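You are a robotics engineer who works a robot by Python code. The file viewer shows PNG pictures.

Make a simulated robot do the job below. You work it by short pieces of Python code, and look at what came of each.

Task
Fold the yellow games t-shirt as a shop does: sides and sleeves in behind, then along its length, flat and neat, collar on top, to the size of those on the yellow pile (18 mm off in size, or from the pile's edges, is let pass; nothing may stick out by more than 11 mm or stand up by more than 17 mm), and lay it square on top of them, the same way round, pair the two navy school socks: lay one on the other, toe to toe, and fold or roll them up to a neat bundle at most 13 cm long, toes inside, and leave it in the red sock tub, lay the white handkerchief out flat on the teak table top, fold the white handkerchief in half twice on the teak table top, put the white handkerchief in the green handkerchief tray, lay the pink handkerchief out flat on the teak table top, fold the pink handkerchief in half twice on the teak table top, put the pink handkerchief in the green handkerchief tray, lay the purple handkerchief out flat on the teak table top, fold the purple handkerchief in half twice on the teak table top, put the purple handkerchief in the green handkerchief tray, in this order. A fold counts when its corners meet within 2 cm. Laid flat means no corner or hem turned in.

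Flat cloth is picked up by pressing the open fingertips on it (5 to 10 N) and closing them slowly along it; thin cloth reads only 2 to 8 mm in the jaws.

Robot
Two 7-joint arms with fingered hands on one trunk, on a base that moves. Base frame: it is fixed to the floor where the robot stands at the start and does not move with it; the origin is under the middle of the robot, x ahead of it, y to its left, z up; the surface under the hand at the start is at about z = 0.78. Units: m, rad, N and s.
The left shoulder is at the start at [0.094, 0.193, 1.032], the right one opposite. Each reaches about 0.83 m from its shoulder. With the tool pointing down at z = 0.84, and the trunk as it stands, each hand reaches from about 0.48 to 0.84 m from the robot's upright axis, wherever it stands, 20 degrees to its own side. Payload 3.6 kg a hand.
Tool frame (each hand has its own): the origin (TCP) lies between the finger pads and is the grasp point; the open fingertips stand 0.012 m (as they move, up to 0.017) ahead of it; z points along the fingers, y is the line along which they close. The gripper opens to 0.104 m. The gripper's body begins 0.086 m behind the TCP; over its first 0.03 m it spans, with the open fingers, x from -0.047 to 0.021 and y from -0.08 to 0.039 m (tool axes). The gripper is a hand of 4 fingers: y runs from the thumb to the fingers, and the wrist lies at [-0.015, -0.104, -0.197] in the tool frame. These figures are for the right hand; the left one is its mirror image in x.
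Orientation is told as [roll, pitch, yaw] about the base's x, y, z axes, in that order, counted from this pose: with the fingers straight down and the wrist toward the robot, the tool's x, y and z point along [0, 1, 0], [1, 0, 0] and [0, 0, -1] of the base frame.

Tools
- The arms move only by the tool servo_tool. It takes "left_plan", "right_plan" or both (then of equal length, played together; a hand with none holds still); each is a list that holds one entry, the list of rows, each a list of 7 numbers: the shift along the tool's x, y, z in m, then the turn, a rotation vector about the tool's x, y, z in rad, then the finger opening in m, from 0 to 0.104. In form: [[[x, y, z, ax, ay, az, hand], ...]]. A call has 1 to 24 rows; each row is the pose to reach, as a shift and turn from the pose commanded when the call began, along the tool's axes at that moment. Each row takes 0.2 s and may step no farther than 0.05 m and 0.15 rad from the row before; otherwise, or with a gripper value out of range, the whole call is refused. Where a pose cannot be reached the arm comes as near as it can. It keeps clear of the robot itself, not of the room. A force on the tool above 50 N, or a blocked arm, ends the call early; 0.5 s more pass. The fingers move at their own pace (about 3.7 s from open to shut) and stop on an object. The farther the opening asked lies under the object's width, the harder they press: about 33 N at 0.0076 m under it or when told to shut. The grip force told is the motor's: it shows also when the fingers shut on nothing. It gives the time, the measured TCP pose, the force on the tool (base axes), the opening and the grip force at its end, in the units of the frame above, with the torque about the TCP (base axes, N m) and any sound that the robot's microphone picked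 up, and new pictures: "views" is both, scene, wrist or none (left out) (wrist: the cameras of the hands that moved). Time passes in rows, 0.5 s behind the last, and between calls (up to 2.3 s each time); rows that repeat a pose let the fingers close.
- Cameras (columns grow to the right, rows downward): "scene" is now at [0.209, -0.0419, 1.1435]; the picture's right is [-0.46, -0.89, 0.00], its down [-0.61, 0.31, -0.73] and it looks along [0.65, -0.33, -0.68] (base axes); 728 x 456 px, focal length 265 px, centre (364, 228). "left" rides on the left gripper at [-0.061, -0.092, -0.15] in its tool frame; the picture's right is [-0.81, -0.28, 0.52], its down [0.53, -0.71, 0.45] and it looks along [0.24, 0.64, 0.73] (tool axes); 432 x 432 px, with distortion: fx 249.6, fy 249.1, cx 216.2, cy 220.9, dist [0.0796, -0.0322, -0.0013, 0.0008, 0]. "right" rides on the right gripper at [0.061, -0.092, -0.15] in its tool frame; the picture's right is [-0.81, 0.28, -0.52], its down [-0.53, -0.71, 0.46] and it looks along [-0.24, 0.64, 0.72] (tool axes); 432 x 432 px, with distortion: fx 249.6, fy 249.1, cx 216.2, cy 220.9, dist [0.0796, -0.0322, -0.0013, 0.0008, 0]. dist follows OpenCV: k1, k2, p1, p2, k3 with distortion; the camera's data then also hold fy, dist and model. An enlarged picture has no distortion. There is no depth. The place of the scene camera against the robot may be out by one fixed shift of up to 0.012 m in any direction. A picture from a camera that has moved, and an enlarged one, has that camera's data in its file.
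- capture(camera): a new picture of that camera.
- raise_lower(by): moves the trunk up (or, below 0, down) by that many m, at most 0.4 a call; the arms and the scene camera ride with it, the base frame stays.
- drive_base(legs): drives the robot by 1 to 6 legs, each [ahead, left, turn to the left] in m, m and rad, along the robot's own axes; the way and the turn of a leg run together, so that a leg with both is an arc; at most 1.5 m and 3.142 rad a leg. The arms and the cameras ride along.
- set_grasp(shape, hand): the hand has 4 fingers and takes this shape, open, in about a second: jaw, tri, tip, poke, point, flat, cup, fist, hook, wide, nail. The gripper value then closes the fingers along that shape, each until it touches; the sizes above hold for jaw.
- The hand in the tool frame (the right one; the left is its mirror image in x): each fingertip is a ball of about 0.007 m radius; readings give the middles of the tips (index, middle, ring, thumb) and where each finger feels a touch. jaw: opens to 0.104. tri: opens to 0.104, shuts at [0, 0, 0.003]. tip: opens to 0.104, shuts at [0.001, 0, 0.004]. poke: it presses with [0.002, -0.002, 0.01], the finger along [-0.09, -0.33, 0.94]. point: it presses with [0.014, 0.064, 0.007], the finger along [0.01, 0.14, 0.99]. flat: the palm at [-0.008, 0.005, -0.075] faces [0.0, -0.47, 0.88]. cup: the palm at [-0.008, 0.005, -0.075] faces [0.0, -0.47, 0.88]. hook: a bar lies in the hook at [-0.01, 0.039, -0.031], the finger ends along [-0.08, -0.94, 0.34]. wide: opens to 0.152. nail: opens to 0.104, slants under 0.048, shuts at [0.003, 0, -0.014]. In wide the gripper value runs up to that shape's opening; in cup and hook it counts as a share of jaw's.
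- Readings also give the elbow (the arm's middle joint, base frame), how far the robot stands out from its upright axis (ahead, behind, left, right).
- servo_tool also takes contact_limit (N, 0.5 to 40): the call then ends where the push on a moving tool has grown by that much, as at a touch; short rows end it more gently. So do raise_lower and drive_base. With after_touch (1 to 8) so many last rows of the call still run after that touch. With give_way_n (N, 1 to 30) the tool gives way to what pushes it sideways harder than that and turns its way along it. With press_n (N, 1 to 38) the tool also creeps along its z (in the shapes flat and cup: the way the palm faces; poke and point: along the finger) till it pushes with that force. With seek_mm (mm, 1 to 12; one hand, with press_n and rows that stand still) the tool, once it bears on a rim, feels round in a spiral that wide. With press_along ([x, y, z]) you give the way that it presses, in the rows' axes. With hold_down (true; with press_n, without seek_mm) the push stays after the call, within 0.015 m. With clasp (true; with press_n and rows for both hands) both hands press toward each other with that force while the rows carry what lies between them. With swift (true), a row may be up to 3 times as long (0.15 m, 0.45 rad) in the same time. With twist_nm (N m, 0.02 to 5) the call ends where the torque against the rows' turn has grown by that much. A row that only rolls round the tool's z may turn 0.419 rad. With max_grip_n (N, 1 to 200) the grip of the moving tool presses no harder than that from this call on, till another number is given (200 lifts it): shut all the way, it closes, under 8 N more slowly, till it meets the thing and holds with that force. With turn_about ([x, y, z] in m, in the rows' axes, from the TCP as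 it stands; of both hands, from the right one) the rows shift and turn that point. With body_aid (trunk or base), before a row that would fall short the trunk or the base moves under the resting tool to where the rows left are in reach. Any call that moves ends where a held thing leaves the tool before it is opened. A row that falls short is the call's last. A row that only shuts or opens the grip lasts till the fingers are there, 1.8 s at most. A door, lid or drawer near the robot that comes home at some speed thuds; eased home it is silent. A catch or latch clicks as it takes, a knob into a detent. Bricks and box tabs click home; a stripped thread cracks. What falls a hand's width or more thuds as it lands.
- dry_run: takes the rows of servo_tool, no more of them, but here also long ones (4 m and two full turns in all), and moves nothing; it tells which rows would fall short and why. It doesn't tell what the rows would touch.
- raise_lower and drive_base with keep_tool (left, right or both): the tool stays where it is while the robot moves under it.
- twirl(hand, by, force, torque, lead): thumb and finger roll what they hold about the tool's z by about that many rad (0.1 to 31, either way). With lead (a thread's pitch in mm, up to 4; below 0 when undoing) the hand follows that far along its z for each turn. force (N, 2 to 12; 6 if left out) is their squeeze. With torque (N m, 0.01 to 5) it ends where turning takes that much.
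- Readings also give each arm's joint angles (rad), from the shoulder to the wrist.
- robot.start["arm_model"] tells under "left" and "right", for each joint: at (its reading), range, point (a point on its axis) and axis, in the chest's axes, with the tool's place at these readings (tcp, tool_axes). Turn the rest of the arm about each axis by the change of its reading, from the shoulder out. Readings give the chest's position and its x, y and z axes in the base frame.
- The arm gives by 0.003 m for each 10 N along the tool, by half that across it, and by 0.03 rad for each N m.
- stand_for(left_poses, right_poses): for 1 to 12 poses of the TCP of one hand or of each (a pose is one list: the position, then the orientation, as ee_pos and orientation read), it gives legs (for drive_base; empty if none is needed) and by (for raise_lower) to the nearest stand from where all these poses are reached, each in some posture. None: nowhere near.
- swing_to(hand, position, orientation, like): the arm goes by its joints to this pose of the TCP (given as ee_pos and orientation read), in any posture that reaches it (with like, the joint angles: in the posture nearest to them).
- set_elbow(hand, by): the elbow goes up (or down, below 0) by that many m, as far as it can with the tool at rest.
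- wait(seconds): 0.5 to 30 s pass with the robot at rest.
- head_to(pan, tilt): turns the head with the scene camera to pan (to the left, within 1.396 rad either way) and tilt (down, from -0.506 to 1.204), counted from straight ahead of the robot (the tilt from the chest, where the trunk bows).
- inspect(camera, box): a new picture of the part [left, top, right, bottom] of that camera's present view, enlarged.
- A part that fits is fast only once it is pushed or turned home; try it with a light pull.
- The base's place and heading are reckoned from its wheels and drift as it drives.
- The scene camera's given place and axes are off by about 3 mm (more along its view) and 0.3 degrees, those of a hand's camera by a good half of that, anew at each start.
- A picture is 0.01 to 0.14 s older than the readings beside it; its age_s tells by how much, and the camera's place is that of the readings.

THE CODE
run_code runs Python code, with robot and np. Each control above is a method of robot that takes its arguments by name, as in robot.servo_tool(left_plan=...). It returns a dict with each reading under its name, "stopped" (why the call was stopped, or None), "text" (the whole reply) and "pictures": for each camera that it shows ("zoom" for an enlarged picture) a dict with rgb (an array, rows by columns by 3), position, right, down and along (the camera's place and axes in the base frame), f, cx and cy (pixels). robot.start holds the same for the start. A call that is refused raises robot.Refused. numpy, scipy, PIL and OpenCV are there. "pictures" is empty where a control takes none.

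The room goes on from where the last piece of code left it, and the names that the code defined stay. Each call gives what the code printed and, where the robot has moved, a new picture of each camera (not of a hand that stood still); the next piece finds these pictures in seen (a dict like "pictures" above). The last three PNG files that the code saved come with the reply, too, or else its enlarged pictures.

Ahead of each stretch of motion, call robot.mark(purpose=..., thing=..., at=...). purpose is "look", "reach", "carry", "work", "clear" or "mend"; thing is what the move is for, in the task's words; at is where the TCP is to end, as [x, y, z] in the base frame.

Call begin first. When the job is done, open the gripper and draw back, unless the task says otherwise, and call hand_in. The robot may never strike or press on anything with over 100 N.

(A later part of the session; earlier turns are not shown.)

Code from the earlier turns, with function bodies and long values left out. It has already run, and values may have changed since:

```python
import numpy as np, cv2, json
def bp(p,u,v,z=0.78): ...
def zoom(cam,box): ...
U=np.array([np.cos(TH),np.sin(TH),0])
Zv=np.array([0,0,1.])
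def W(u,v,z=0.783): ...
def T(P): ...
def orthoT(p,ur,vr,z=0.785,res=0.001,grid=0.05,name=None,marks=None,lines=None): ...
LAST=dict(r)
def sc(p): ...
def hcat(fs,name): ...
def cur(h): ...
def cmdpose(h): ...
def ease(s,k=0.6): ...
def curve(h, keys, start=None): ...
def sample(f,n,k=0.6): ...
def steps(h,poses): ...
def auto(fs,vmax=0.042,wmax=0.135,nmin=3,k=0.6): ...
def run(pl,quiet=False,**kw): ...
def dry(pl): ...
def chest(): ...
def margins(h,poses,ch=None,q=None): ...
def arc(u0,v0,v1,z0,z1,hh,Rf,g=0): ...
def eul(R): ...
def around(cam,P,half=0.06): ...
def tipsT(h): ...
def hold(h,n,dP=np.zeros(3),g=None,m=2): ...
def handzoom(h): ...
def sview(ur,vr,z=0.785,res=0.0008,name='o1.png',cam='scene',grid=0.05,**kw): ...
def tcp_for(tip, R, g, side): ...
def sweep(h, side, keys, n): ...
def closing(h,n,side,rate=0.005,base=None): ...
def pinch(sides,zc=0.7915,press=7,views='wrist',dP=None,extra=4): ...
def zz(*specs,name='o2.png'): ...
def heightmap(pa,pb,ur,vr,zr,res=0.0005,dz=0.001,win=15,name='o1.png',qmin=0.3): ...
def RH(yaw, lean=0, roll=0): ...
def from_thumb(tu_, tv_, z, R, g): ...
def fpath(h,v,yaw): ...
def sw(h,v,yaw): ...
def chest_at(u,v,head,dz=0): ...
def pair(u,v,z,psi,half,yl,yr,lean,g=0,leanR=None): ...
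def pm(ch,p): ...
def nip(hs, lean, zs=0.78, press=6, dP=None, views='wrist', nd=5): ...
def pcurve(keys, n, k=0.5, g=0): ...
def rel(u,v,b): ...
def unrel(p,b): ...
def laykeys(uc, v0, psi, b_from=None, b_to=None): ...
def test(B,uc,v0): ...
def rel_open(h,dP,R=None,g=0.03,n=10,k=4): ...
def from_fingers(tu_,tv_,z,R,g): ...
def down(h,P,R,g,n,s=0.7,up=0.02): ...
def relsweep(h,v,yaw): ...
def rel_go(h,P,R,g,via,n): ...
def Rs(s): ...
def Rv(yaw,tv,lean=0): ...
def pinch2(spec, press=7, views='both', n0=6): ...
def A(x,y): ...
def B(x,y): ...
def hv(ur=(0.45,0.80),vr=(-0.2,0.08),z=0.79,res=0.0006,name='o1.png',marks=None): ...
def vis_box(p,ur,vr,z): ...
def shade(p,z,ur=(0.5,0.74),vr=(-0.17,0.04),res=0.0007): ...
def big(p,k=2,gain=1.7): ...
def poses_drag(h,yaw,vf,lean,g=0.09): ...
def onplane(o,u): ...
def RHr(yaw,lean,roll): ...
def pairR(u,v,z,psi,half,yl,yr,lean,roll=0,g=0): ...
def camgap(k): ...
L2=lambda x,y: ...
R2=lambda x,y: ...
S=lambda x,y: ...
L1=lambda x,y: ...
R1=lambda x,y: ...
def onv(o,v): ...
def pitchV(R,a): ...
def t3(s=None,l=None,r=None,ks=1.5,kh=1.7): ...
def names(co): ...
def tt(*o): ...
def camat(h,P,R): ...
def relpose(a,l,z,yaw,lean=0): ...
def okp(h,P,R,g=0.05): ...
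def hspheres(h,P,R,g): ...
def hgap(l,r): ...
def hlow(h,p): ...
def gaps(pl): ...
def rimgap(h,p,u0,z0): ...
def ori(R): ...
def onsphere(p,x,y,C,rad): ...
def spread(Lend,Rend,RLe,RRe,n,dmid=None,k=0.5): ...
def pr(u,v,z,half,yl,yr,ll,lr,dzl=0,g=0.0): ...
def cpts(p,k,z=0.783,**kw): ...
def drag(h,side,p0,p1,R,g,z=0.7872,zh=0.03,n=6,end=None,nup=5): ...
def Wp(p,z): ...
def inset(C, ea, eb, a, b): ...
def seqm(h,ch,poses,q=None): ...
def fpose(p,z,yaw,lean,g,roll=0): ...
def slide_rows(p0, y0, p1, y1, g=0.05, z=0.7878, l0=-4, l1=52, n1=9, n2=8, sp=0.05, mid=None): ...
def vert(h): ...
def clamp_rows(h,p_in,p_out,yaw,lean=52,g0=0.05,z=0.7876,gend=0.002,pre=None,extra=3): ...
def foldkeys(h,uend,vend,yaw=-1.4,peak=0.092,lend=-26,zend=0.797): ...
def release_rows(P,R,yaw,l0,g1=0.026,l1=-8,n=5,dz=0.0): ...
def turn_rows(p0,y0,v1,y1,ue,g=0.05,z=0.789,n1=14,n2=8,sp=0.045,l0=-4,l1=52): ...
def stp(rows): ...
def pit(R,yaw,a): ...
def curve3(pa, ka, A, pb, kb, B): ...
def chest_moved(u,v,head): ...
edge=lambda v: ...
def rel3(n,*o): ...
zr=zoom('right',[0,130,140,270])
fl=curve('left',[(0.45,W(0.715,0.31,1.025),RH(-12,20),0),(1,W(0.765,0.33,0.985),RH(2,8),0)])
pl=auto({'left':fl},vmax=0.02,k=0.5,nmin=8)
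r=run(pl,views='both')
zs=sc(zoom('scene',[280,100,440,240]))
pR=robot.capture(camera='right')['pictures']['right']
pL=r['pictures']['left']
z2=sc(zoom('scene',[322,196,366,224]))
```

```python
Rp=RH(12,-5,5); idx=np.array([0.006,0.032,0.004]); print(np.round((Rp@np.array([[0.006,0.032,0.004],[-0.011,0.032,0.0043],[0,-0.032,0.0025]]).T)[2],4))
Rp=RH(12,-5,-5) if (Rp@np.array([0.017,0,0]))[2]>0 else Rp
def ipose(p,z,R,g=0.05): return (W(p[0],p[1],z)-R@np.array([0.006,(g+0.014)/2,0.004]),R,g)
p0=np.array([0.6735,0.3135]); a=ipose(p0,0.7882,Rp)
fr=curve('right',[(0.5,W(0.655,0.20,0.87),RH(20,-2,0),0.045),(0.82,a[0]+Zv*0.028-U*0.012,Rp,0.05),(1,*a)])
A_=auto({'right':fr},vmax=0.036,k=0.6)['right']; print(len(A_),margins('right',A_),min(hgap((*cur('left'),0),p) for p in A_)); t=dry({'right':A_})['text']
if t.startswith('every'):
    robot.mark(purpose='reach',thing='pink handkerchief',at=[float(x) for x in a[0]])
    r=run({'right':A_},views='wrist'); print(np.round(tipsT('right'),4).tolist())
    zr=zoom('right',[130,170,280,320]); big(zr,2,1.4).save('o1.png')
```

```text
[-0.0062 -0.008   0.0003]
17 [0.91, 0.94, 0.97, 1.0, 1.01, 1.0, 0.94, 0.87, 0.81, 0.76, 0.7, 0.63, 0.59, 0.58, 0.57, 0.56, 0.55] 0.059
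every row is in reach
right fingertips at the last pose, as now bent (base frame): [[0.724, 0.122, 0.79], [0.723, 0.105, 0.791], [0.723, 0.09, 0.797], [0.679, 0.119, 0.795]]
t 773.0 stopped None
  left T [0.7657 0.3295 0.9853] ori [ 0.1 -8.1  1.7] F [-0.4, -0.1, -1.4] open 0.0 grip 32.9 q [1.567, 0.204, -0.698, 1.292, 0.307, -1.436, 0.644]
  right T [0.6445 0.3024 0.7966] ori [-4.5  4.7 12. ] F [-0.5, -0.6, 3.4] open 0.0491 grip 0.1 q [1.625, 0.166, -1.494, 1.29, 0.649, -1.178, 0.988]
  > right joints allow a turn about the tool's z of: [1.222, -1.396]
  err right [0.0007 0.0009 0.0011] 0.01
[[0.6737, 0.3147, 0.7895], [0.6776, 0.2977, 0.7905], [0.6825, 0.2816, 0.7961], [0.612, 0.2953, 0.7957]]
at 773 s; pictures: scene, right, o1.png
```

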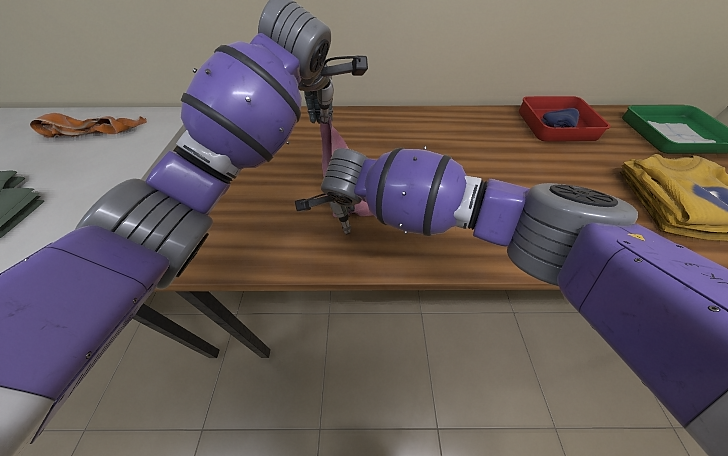

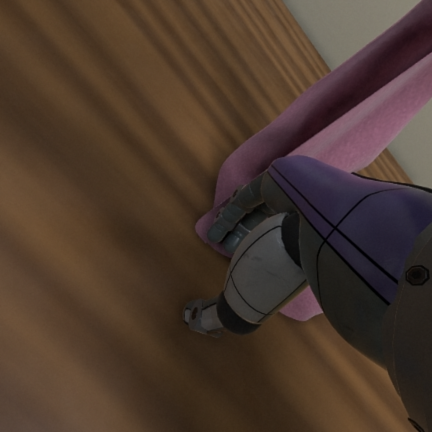

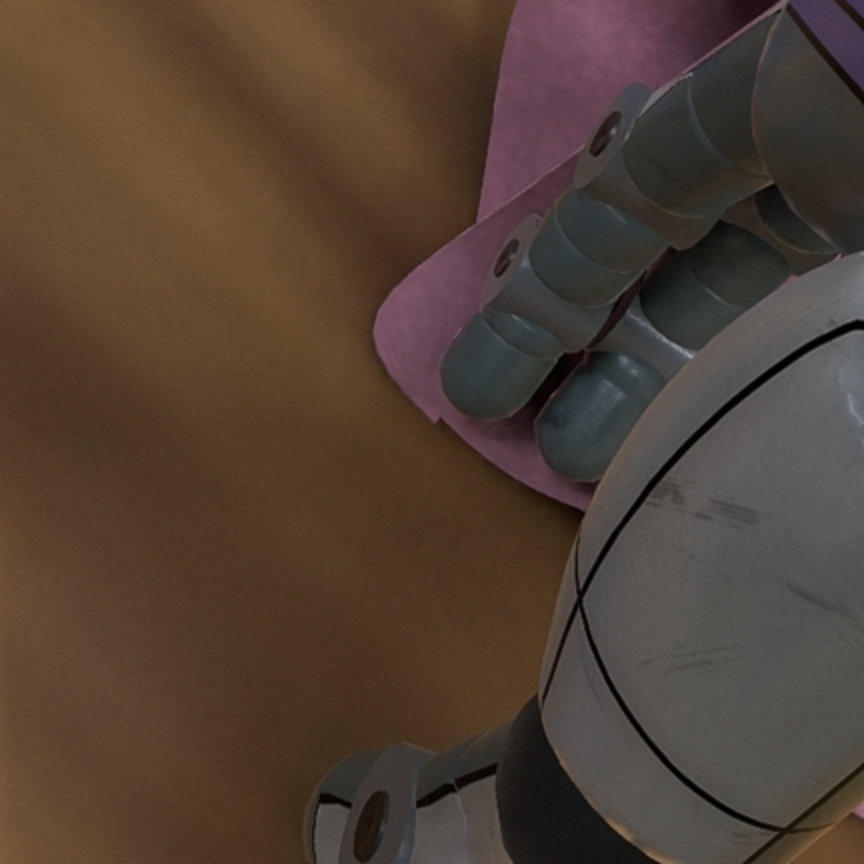

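```python
p1=np.array([0.585,0.285]); n=9
Rq=RH(8,-5,-3)
fr=curve('right',[(1,*ipose(p1,0.788,Rq))],start=ipose(p0,0.788,Rp))
fl=curve('left',[(1,W(0.70,0.385,0.94),RH(-8,10),0)])
pl={'right':sample(fr,n,0.6),'left':sample(fl,n,0.6)}
pl['right']+=[ipose(p1+[0.001,0],0.797,Rq),ipose(p1+[0.0,0],0.81,Rq),ipose(p1+[-0.002,0],0.815,Rq)]; pl['left']+=[pl['left'][-1]]*3
print(gaps(pl),[round(np.linalg.norm(l[0]-(q[0]+q[1]@[0,0.032,0])),3) for l,q in zip(pl['left'],pl['right'])],margins('right',pl['right']))
robot.mark(purpose='work',thing='pink handkerchief',at=[float(x) for x in pl['right'][-1][0]])
r=run(pl,views='wrist'); pL,pR=r['pictures']['left'],r['pictures']['right']
zr=zoom('right',[110,130,300,320]); big(zr,2,1.5).save('b.png'); big(pL,2,1.2).save('a.png'); hcat(['a.png','b.png'],'o2.png')
```

```text
[0.082, 0.079, 0.075, 0.073, 0.072, 0.074, 0.076, 0.08, 0.082, 0.077, 0.073, 0.073] [np.float64(0.213), np.float64(0.211), np.float64(0.21), np.float64(0.209), np.float64(0.209), np.float64(0.21), np.float64(0.211), np.float64(0.213), np.float64(0.214), np.float64(0.208), np.float64(0.2), np.float64(0.198)] [0.58, 0.6, 0.62, 0.65, 0.67, 0.64, 0.62, 0.61, 0.6, 0.58, 0.56, 0.56]
t 776.0 stopped None
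  left T [0.6999 0.3845 0.94  ] ori [ -0.1 -10.   -7.8] F [0.2, -0.3, -0.1] open 0.0 grip 32.9 q [1.295, 0.489, -0.644, 1.71, 0.449, -1.367, 0.564]
  right T [0.5527 0.2752 0.8232] ori [-3.2  5.3  8. ] F [-0.4, -0.5, -0.1] open 0.0494 grip 0.1 q [1.592, 0.368, -1.501, 1.799, 0.588, -1.44, 1.253]
  > left joints allow a turn about the tool's z of: [1.92, -1.396]
  > right joints allow a turn about the tool's z of: [1.571, -2.618]
  err right [0.0001 0.0003 0.0011] 0.007
  err left [-0.0001 -0.0005  0.    ] 0.004
at 776 s; pictures: scene, right, left, o2.png
```

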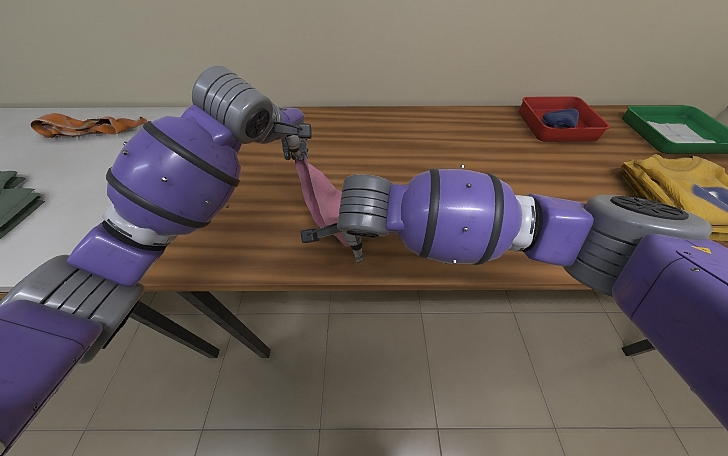

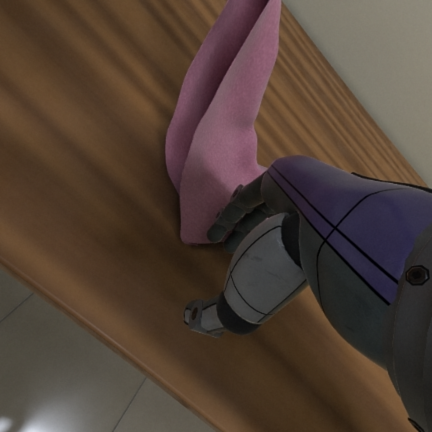

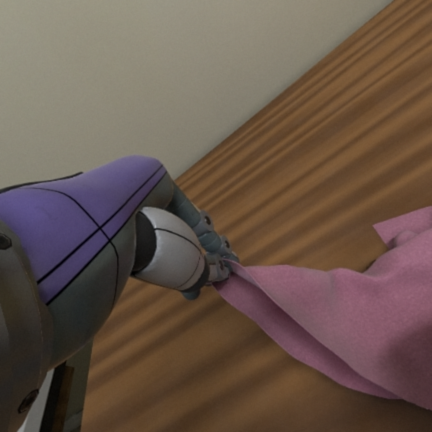

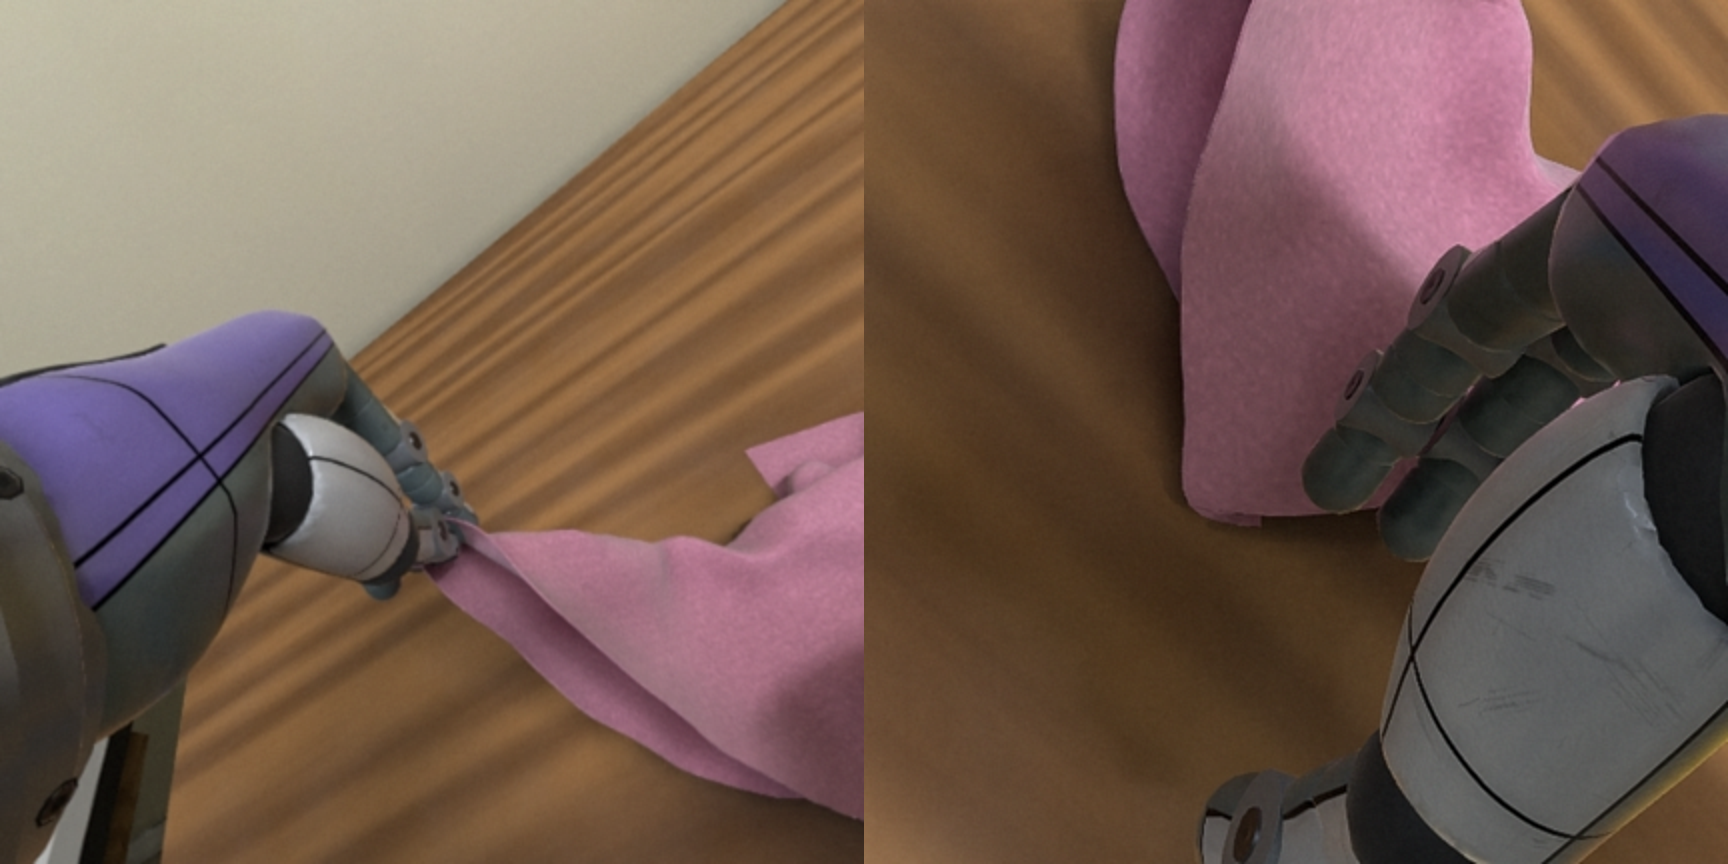

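```python
o=cpts(zr,2,0.783,d0=(256,185),d1=(285,250),d2=(316,300),tip=(397,527)); cpts(zr,2,0.79,b0=(322,490),b1=(350,518),b2=(500,508),bh=(318,300))
orthoT(pR,(0.50,0.74),(0.18,0.42),z=0.784,res=0.0004,grid=0.02,name='t0.png'); sview((0.50,0.74),(0.18,0.42),z=0.784,res=0.0004,name='t1.png',grid=0.02); hcat(['t0.png','t1.png'],'o1.png')
A=cur('left')[0]; print([round(np.linalg.norm(Wp(v,0.783)-A),3) for v in o.values()])
```

```text
{'d0': [0.6259, 0.3507], 'd1': [0.6181, 0.3372], 'd2': [0.6137, 0.3256], 'tip': [0.5846, 0.2841]}
{'b0': [0.5758, 0.302], 'b1': [0.5751, 0.2945], 'b2': [0.5999, 0.2697], 'bh': [0.6087, 0.3256]}
[np.float64(0.177), np.float64(0.183), np.float64(0.189), np.float64(0.219)]
at 776 s; pictures: o1.png
```

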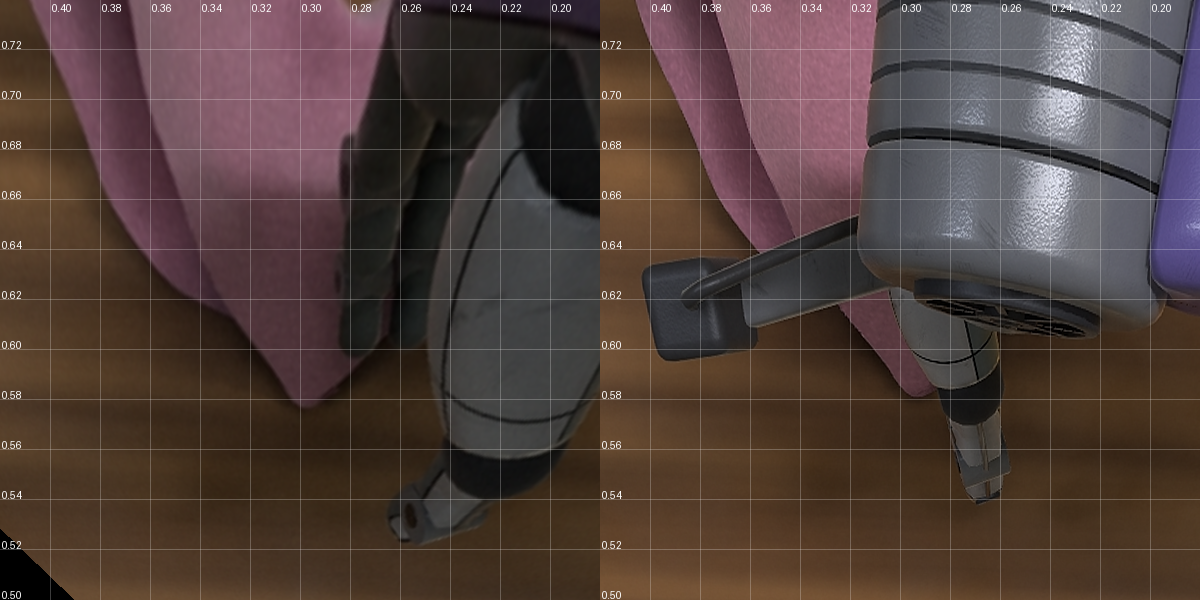

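```python
p0=np.array([0.602,0.2925]); pe=np.array([edge(0.25)+0.006,0.25]); a=fpose(p0,0.7885,-6,-4,0.05)
pre=sample(curve('right',[(0.55,a[0]+Zv*0.02,RH(-3,-4),0.05),(1,*a)]),5,0.4)
S_=slide_rows(p0,-6,pe,-2.1,n1=5,n2=8)
A0=T(cur('left')[0]); A1=np.array([0.60,0.385,0.895])
Lr=[]
for p in S_:
    f_=T(p[0]+p[1]@[0,0.032,0.0035]); k=(p0[0]-f_[0])/(p0[0]-pe[0]); Lr.append((W(*(A0+(A1-A0)*k)),RH(-8-12*k,10+8*k),0.0))
pl={'right':S_,'left':Lr}
print(margins('right',pre+S_),margins('left',Lr),gaps(pl),[round(float(np.linalg.norm(l[0]-(q[0]+q[1]@[0,0.032,0]))),3) for l,q in zip(Lr,S_)])
```

```text
[0.56, 0.55, 0.54, 0.54, 0.54, 0.53, 0.51, 0.49, 0.47, 0.45, 0.42, 0.39, 0.44, 0.45, 0.5, 0.57, 0.66, 0.73] [0.67, 0.71, 0.65, 0.58, 0.54, 0.51, 0.48, 0.46, 0.43, 0.42, 0.4, 0.39, 0.39] [0.061, 0.06, 0.061, 0.064, 0.068, 0.088, 0.107, 0.125, 0.138, 0.151, 0.161, 0.165, 0.168] [0.2, 0.199, 0.198, 0.198, 0.198, 0.199, 0.199, 0.2, 0.201, 0.202, 0.203, 0.203, 0.203]
at 776 s; pictures: none, as the robot has not moved
```

```python
robot.mark(purpose='reach',thing='pink handkerchief',at=[float(x) for x in S_[-1][0]])
r=run({'right':pre},quiet=True); print(LAST['right_contact_force'],np.round(tipsT('right'),4).tolist())
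S2=[(P-Zv*0.0008,R,g) for P,R,g in S_]
r=run({'right':S2,'left':Lr},views='wrist'); print(np.round(tipsT('right'),4).tolist()); pL,pR=r['pictures']['left'],r['pictures']['right']
zr=zoom('right',[110,130,300,320]); big(zr,2,1.5).save('b.png'); big(pL,2,1.2).save('a.png'); hcat(['a.png','b.png'],'o2.png')
zs=sc(zoom('scene',[320,240,430,315])); big(zs,1.5,1.4).save('o1.png')
```

```text
[-0.5, -0.5, 3.3] [[0.6027, 0.2987, 0.7891], [0.601, 0.2814, 0.7887], [0.6005, 0.2642, 0.7931], [0.5378, 0.2993, 0.7938]]
t 780.6 stopped None
  left T [0.6002 0.3858 0.8943] ori [  0.1 -17.9 -19.8] F [0.2, -0.2, 0.1] open 0.0 grip 32.9 q [0.916, 0.74, -0.602, 2.124, 0.414, -1.105, 0.583]
  right T [0.4696 0.2522 0.765 ] ori [  0.1 -52.1  -2.1] F [-0.7, -0.9, 3.2] open 0.05 grip 0.0 q [1.115, 0.365, -1.957, 1.765, -0.993, -1.777, 1.925]
  > left joints allow a turn about the tool's z of: [3.84, -1.92]
  > right joints allow a turn about the tool's z of: [2.094, -3.665]
  err right [-0.0004  0.0013  0.0011] 0.002
  err left [ 0.0002  0.0008 -0.0007] 0.005
[[0.4924, 0.2576, 0.7875], [0.492, 0.239, 0.7881], [0.4887, 0.2231, 0.7908], [0.4521, 0.2529, 0.7367]]
at 781 s; pictures: scene, right, left, o2.png, o1.png
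```

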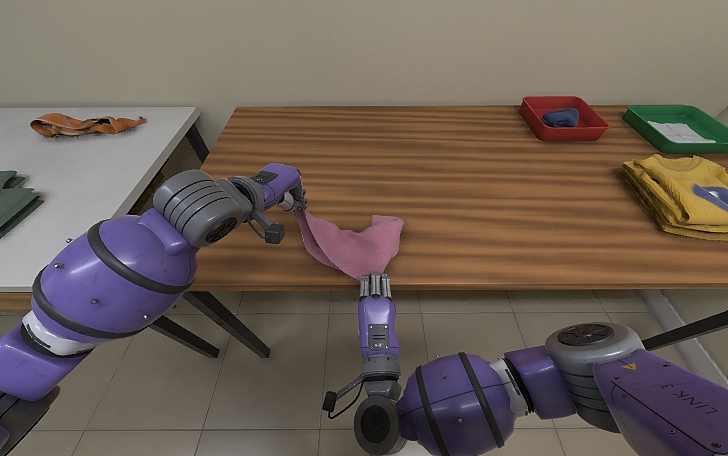

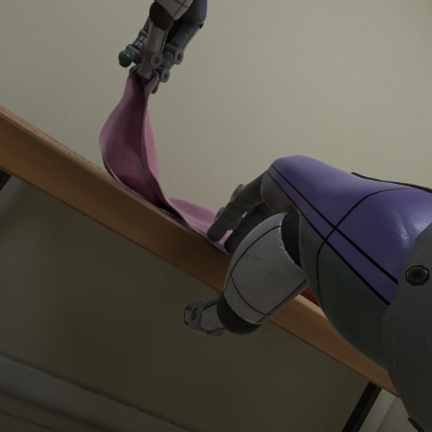

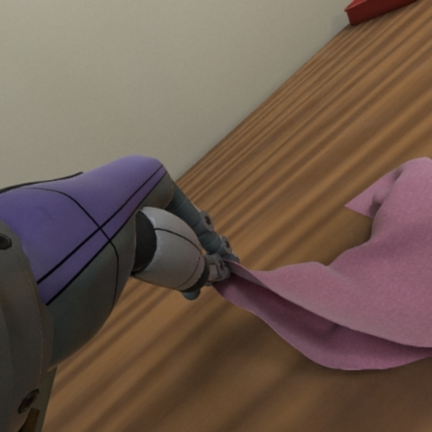

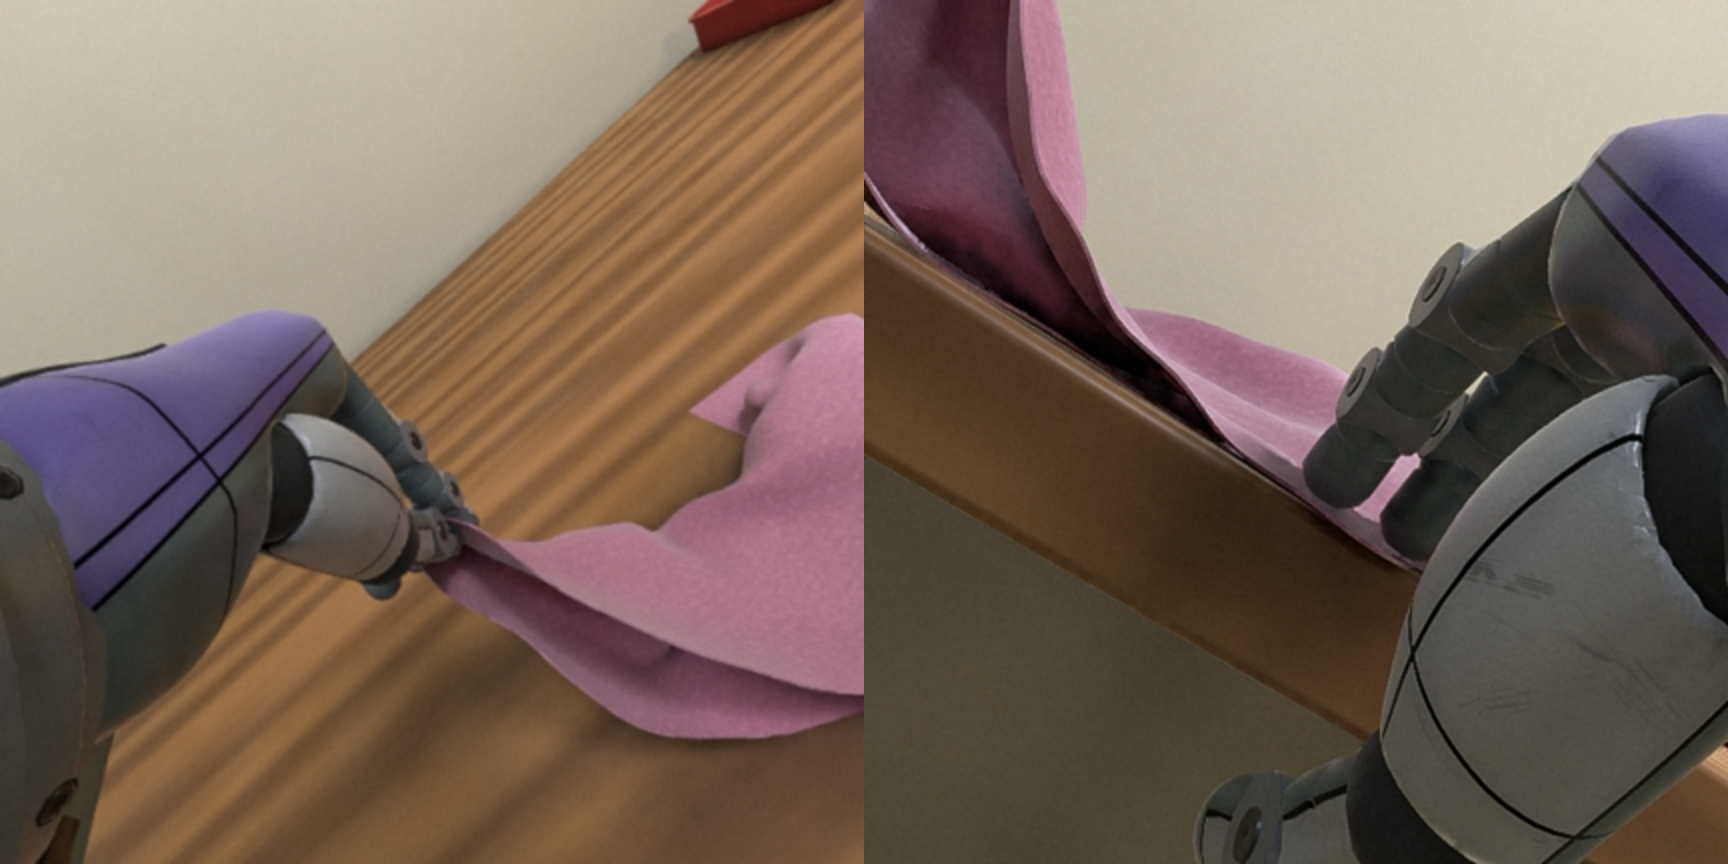

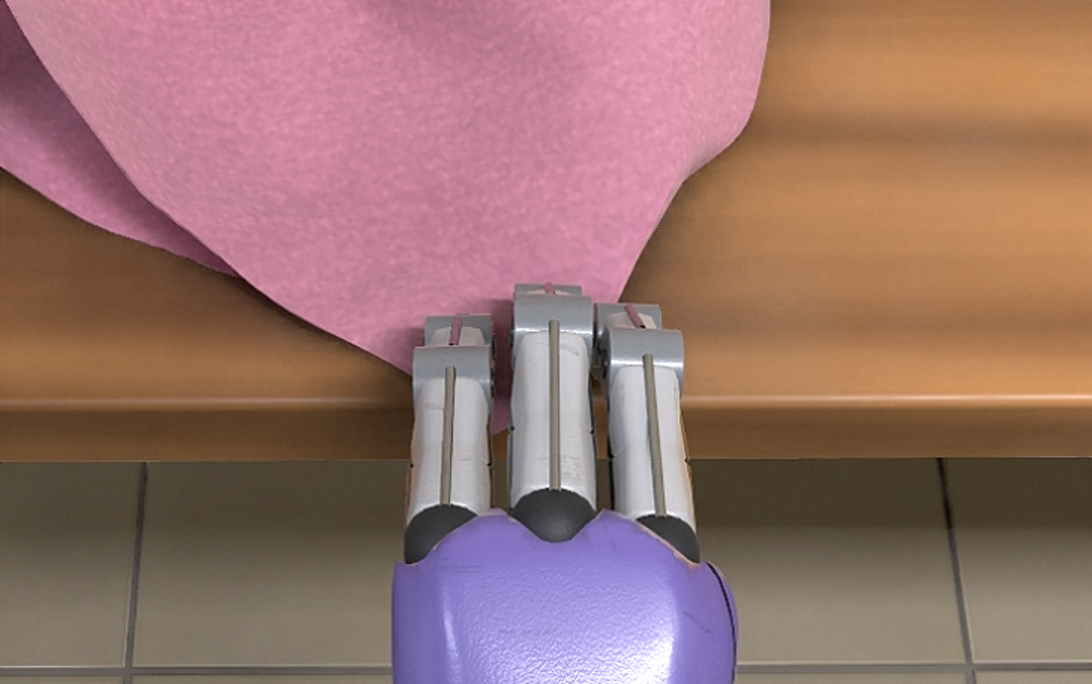

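```python
def reset_clamp(h,pin,ue,yaw=-2.1,z=0.7865,extra=2):
    f0=np.mean(tipsT(h)[:2],0); p0=np.array([f0[0],T(cur(h)[0])[1]]); pin=np.array(pin); pout=np.array([ue-0.001,pin[1]]); d=min(0.008,max(0,pin[0]-ue-0.017))
    pre=[fpose(p0+(pin-p0)*0.1,0.794,yaw,52,0.05),fpose(p0+(pin-p0)*0.8,0.795,yaw,52,0.05),fpose(pin,0.792,yaw,52,0.05),fpose(pin,z,yaw,52,0.05),fpose(pin-[d*0.35,0],z,yaw,52,0.05)]
    return clamp_rows(h,pin-[d*0.6,0],pout,yaw,z=z,pre=pre,extra=extra)
rows=reset_clamp('right',(0.511,0.246),edge(0.246),z=0.7868)
print([round(float(T(p[0]+p[1]@[0,-(max(p[2],0.002)+0.014)/2,0.003])[0]-edge(0.246)),3) for p in rows])
robot.mark(purpose='reach',thing='pink handkerchief',at=[float(x) for x in rows[-1][0]])
r=run({'right':rows},views='wrist'); print(np.round(tipsT('right'),4).tolist())
zr=zoom('right',[130,180,290,340]); big(zr,2,1.6).save('o2.png')
zs=sc(zoom('scene',[320,240,430,315])); big(zs,1.5,1.4).save('o1.png')
```

```text
[-0.032, -0.019, -0.015, -0.015, -0.018, -0.019, -0.019, -0.018, -0.017, -0.017, -0.016, -0.013, -0.012, -0.011, -0.011, -0.011]
t 784.4 stopped None
  left T [0.6001 0.3857 0.8944] ori [  0.  -17.9 -19.8] F [0.0, -0.2, -0.2] open 0.0 grip 33.0 q [0.918, 0.74, -0.602, 2.124, 0.415, -1.107, 0.583]
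  right T [0.4766 0.2458 0.7837] ori [  0.1 -52.   -2.1] F [-1.6, 0.3, 4.3] open 0.0 grip 5.3 q [1.094, 0.421, -1.876, 1.841, -1.025, -1.726, 1.855]
  > right_touch: [-, -, -, [-0.0002, -0.0019, 0.009]]
  > right joints allow a turn about the tool's z of: [2.269, -3.665]
  err right [-0.001  -0.0004  0.001 ] 0.002
[[0.4869, 0.2509, 0.7888], [0.4857, 0.235, 0.7888], [0.478, 0.217, 0.7872], [0.4769, 0.2464, 0.7758]]
at 785 s; pictures: scene, right, o2.png, o1.png
```

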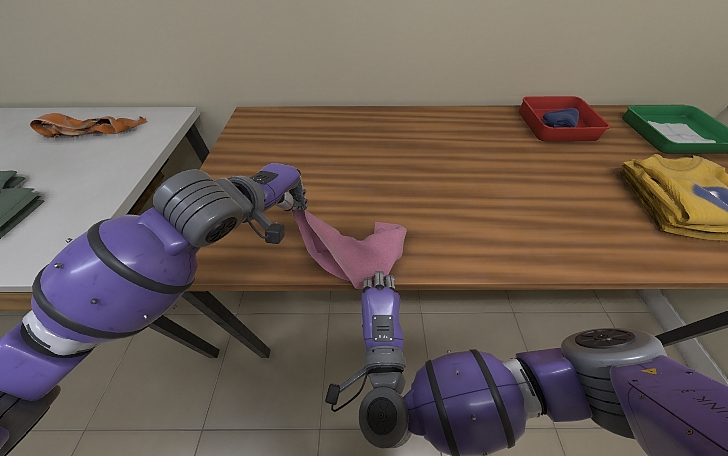

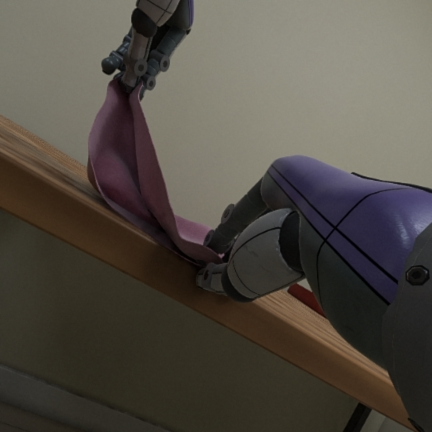

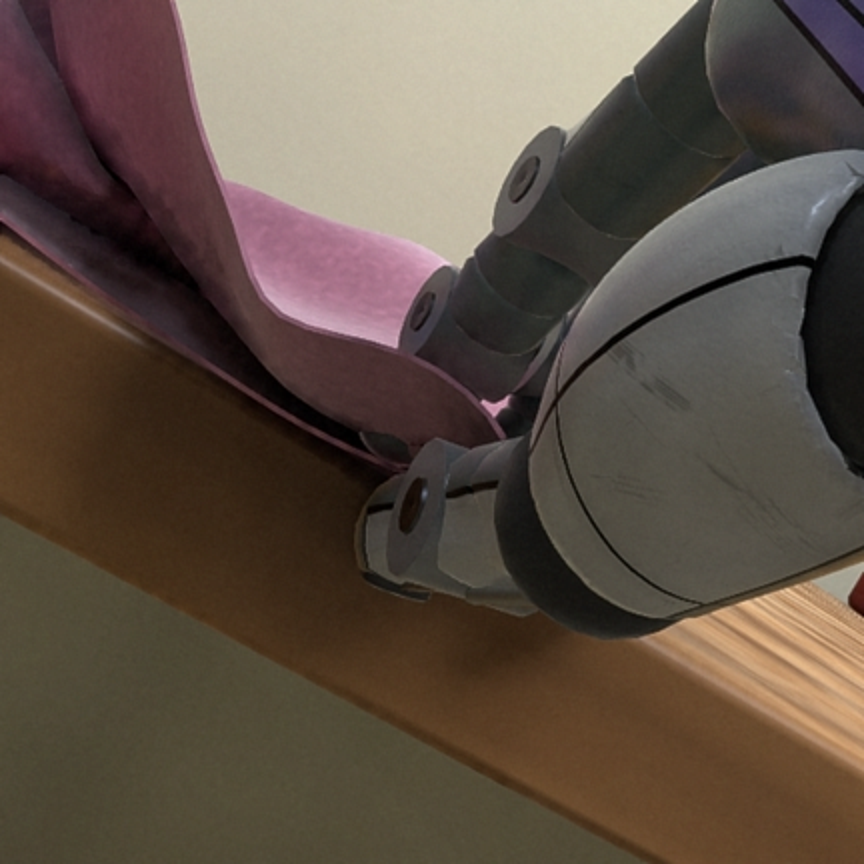

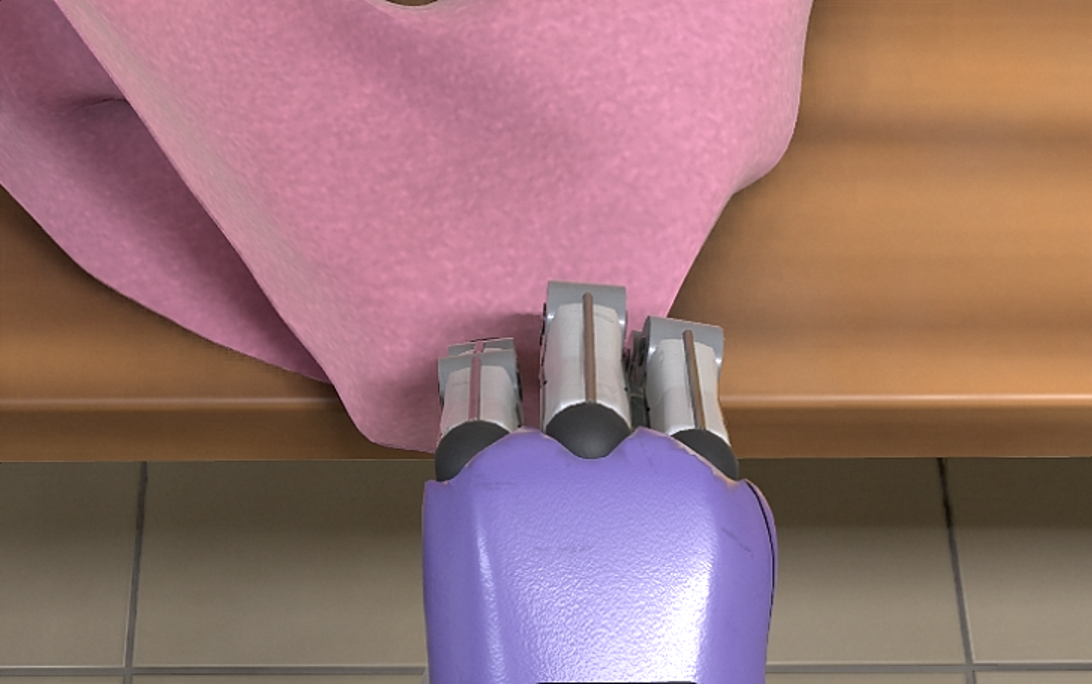

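```python
Le,Re_=W(0.72,0.365,1.07),W(0.713,0.18,1.07)
P0=cur('right')[0]
pl=spread(Le,Re_,RH(-20,25),RH(18,25),16,dmid=0.02)
# keep the right hand rising first, off the edge
pl['right']=[(P+Zv*0.02*np.sin(np.pi*min(1,(i+1)/10)),R,g) for i,(P,R,g) in enumerate(pl['right'])]
print(steps('right',pl['right']),steps('left',pl['left']),margins('right',pl['right']),margins('left',pl['left']),gaps(pl),[np.round(T(p[0]),3).tolist() for p in pl['right'][:4]],[round(float(np.linalg.norm(l[0]-q[0])),3) for l,q in zip(pl['left'],pl['right'])]); t=dry(pl)['text']
```

```text
(np.float64(0.027652531359702637), np.float64(0.04682646478747231)) (np.float64(0.017598226568490347), np.float64(0.009952971252724409)) [0.6, 0.52, 0.45, 0.39, 0.34, 0.31, 0.3, 0.32, 0.35, 0.39, 0.45, 0.51, 0.58, 0.65, 0.71, 0.77] [0.39, 0.4, 0.41, 0.42, 0.44, 0.46, 0.48, 0.51, 0.54, 0.57, 0.61, 0.64, 0.67, 0.7, 0.72, 0.74] [0.155, 0.147, 0.14, 0.134, 0.131, 0.129, 0.127, 0.12, 0.116, 0.114, 0.112, 0.111, 0.113, 0.116, 0.119, 0.121] [[0.486, 0.243, 0.801], [0.497, 0.239, 0.82], [0.51, 0.236, 0.84], [0.525, 0.231, 0.861]] [0.211, 0.204, 0.197, 0.192, 0.187, 0.182, 0.18, 0.178, 0.178, 0.178, 0.179, 0.18, 0.181, 0.183, 0.184, 0.185]
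every row is in reach
left fingertips at the last pose, as now bent (base frame): [[0.792, 0.148, 1.068], [0.803, 0.165, 1.068], [0.803, 0.181, 1.072], [0.794, 0.158, 1.069]]
right fingertips at the last pose, as now bent (base frame): [[0.744, -0.013, 1.068], [0.745, -0.032, 1.068], [0.74, -0.048, 1.071], [0.73, -0.02, 1.063]]
at 785 s; pictures: scene
```

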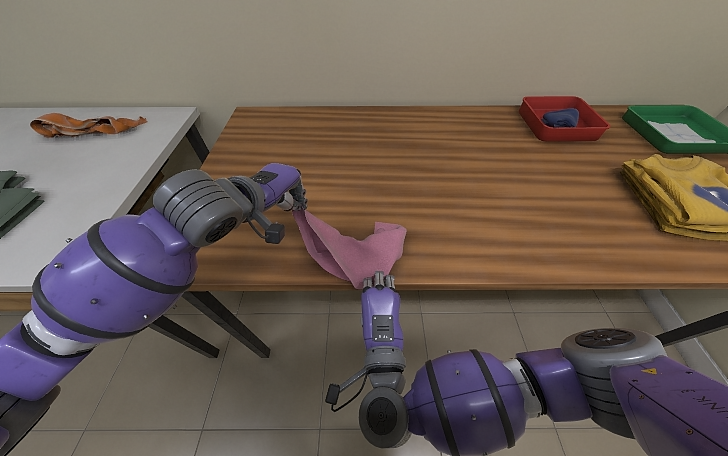

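```python
robot.mark(purpose='work',thing='pink handkerchief',at=[float(x) for x in Re_])
r=run(pl,views='both'); pL,pR=r['pictures']['left'],r['pictures']['right']
big(pL,2,1.2).save('a.png'); big(pR,2,1.2).save('b.png'); hcat(['a.png','b.png'],'o2.png')
zs=sc(zoom('scene',[260,60,490,230])); big(zs,1.5,1.3).save('o1.png')
```

```text
t 788.4 stopped None
  left T [0.7195 0.3645 1.071 ] ori [  0.2 -25.2 -20.1] F [0.1, -0.3, -0.1] open 0.0 grip 33.0 q [1.452, 0.532, -0.581, 1.777, 0.621, -1.244, 0.403]
  right T [0.7136 0.1786 1.0685] ori [  0.2 -24.8  17.7] F [-0.5, -0.3, -0.2] open 0.0 grip 31.0 q [2.053, 0.712, -1.477, 1.742, 0.782, -0.88, 0.953]
  > left joints allow a turn about the tool's z of: [2.094, -1.396]
  > right joints allow a turn about the tool's z of: [2.618, -0.524]
  err left [-0.0005 -0.0005  0.001 ] 0.005
  err right [ 0.0006 -0.0014 -0.0015] 0.006
at 790 s; pictures: scene, right, left, o2.png, o1.png
```

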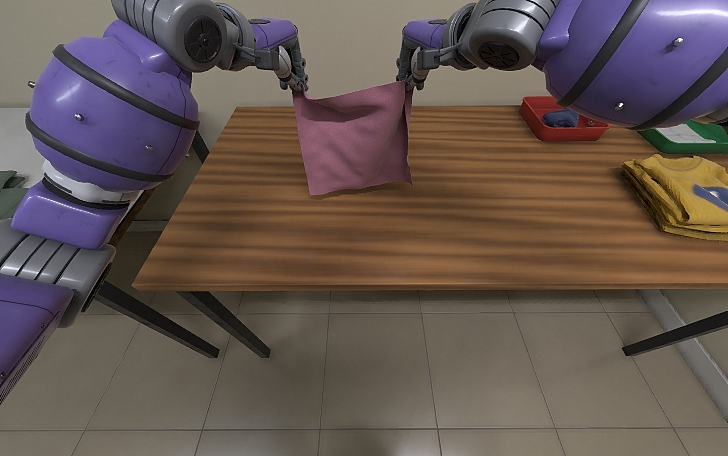

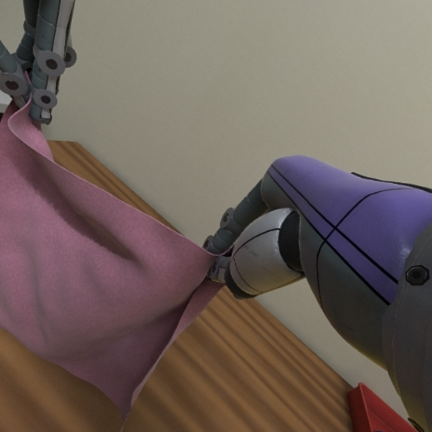

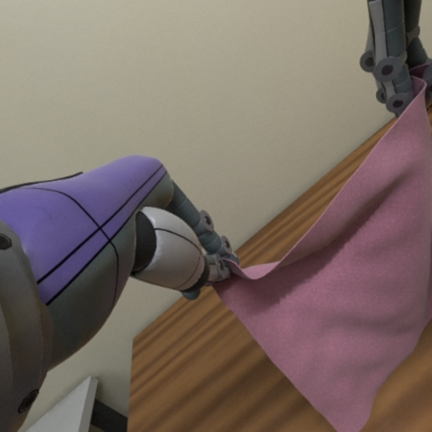

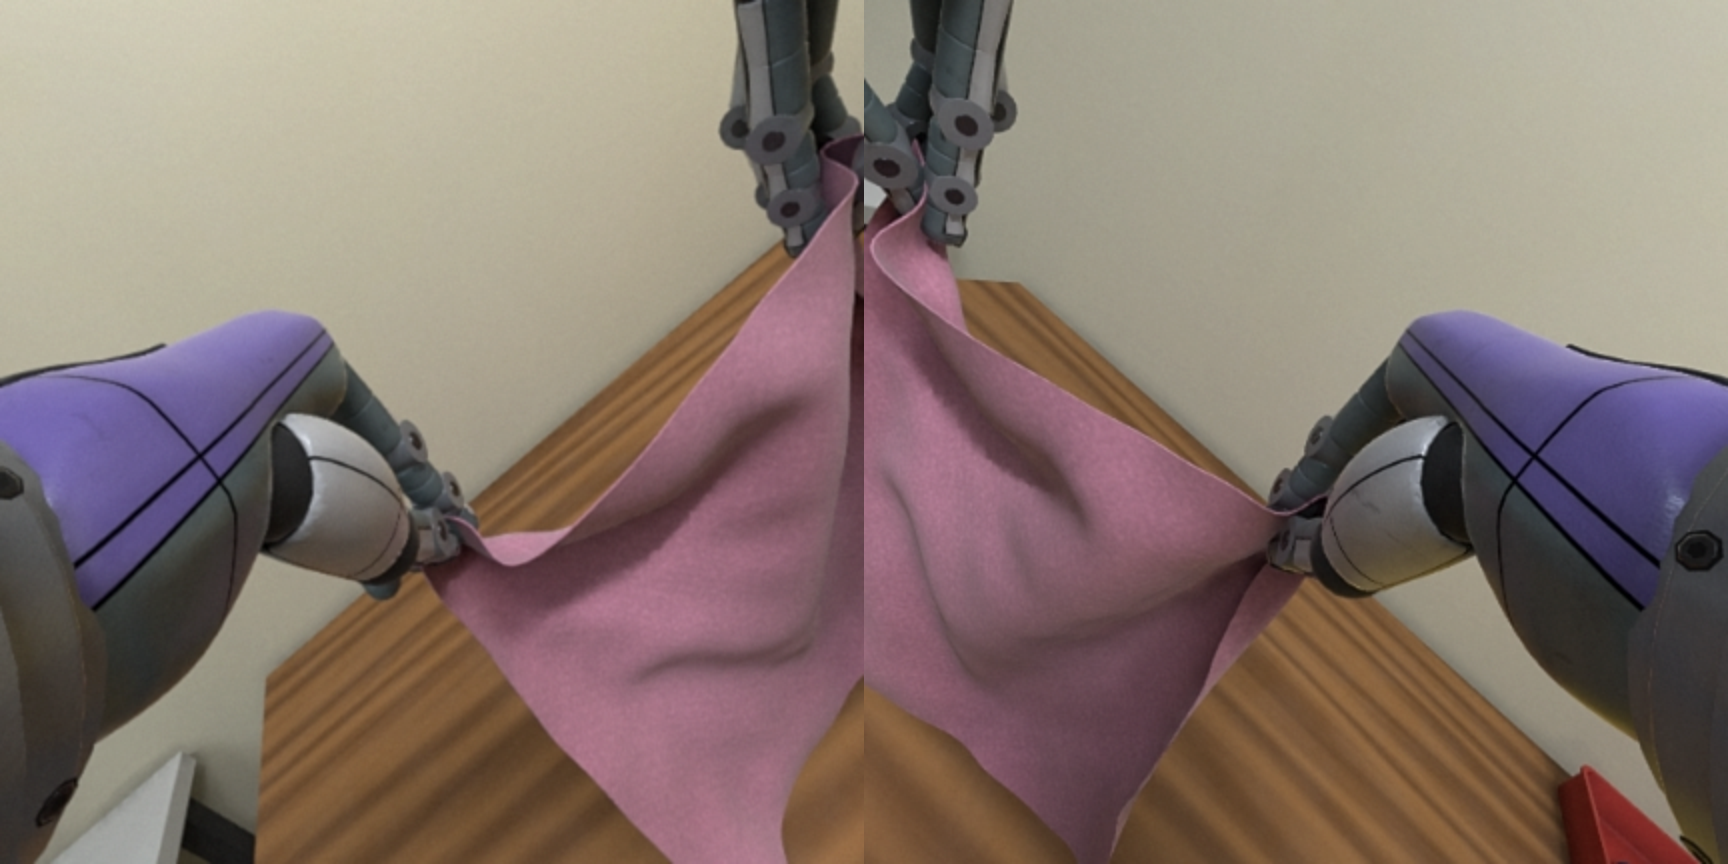

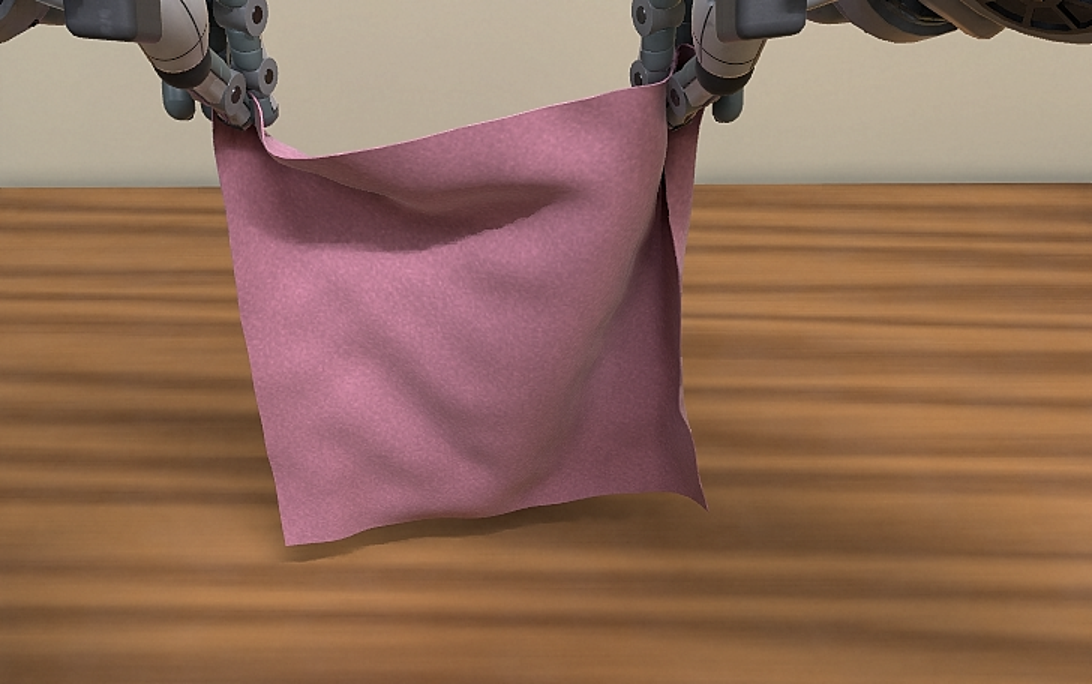

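```python
def prr(u,z,half,yw,ln,vc=0.272,rl=0): 
    sk=0.036*half
    return {'left':(W(u+sk,vc+half,z),RH(-2-yw,ln,-rl),0.0),'right':(W(u-sk,vc-half,z),RH(-2+yw,ln,rl*0.3),0.0)}
keys=[(0.3,prr(0.565,1.06,0.098,18,12,rl=8)),(0.42,prr(0.545,1.02,0.100,16,6,rl=10)),(0.6,prr(0.615,0.96,0.101,14,-3,rl=10)),(0.8,prr(0.705,0.875,0.102,12,-12,rl=10)),(1,prr(0.772,0.803,0.102,10,-14,rl=10))]
pl=pcurve(keys,26,0.35)
for h in pl: print(steps(h,pl[h]),margins(h,pl[h]),hlow(h,pl[h][-1]))
print(min(gaps(pl))); dry(pl)
```

```text
(np.float64(0.02818172350675076), np.float64(0.04295549066741028)) [0.67, 0.6, 0.53, 0.47, 0.41, 0.36, 0.33, 0.3, 0.28, 0.26, 0.26, 0.3, 0.39, 0.51, 0.64, 0.76, 0.85, 0.86, 0.87, 0.88, 0.85, 0.78, 0.65, 0.42, -0.009, -0.023] 0.786
(np.float64(0.028167576874072908), np.float64(0.04154545903833441)) [0.7, 0.62, 0.55, 0.48, 0.42, 0.37, 0.33, 0.3, 0.28, 0.26, 0.25, 0.29, 0.39, 0.51, 0.64, 0.75, 0.78, 0.8, 0.82, 0.78, 0.72, 0.65, 0.57, 0.37, -0.014, -0.027] 0.789
0.092
left hand would fall short: row 23, 24 (row 23: the arm is stretched; short by 0.008 m and 0.0 rad; the last pose is in reach with the trunk moved by -0.05 m; with body_aid the robot looks for a place from which the rows are in reach)
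right hand would fall short: row 23, 24 (row 23: the arm is stretched; short by 0.009 m and 0.0 rad; the last pose is in reach with the trunk moved by -0.05 m; with body_aid the robot looks for a place from which the rows are in reach)
left fingertips at the last pose, as now bent (base frame): [[0.846, 0.143, 0.798], [0.854, 0.161, 0.796], [0.856, 0.176, 0.802], [0.848, 0.152, 0.8]]
right fingertips at the last pose, as now bent (base frame): [[0.786, -0.038, 0.801], [0.789, -0.058, 0.795], [0.778, -0.069, 0.805], [0.786, -0.048, 0.803]]
at 791 s; pictures: scene
```

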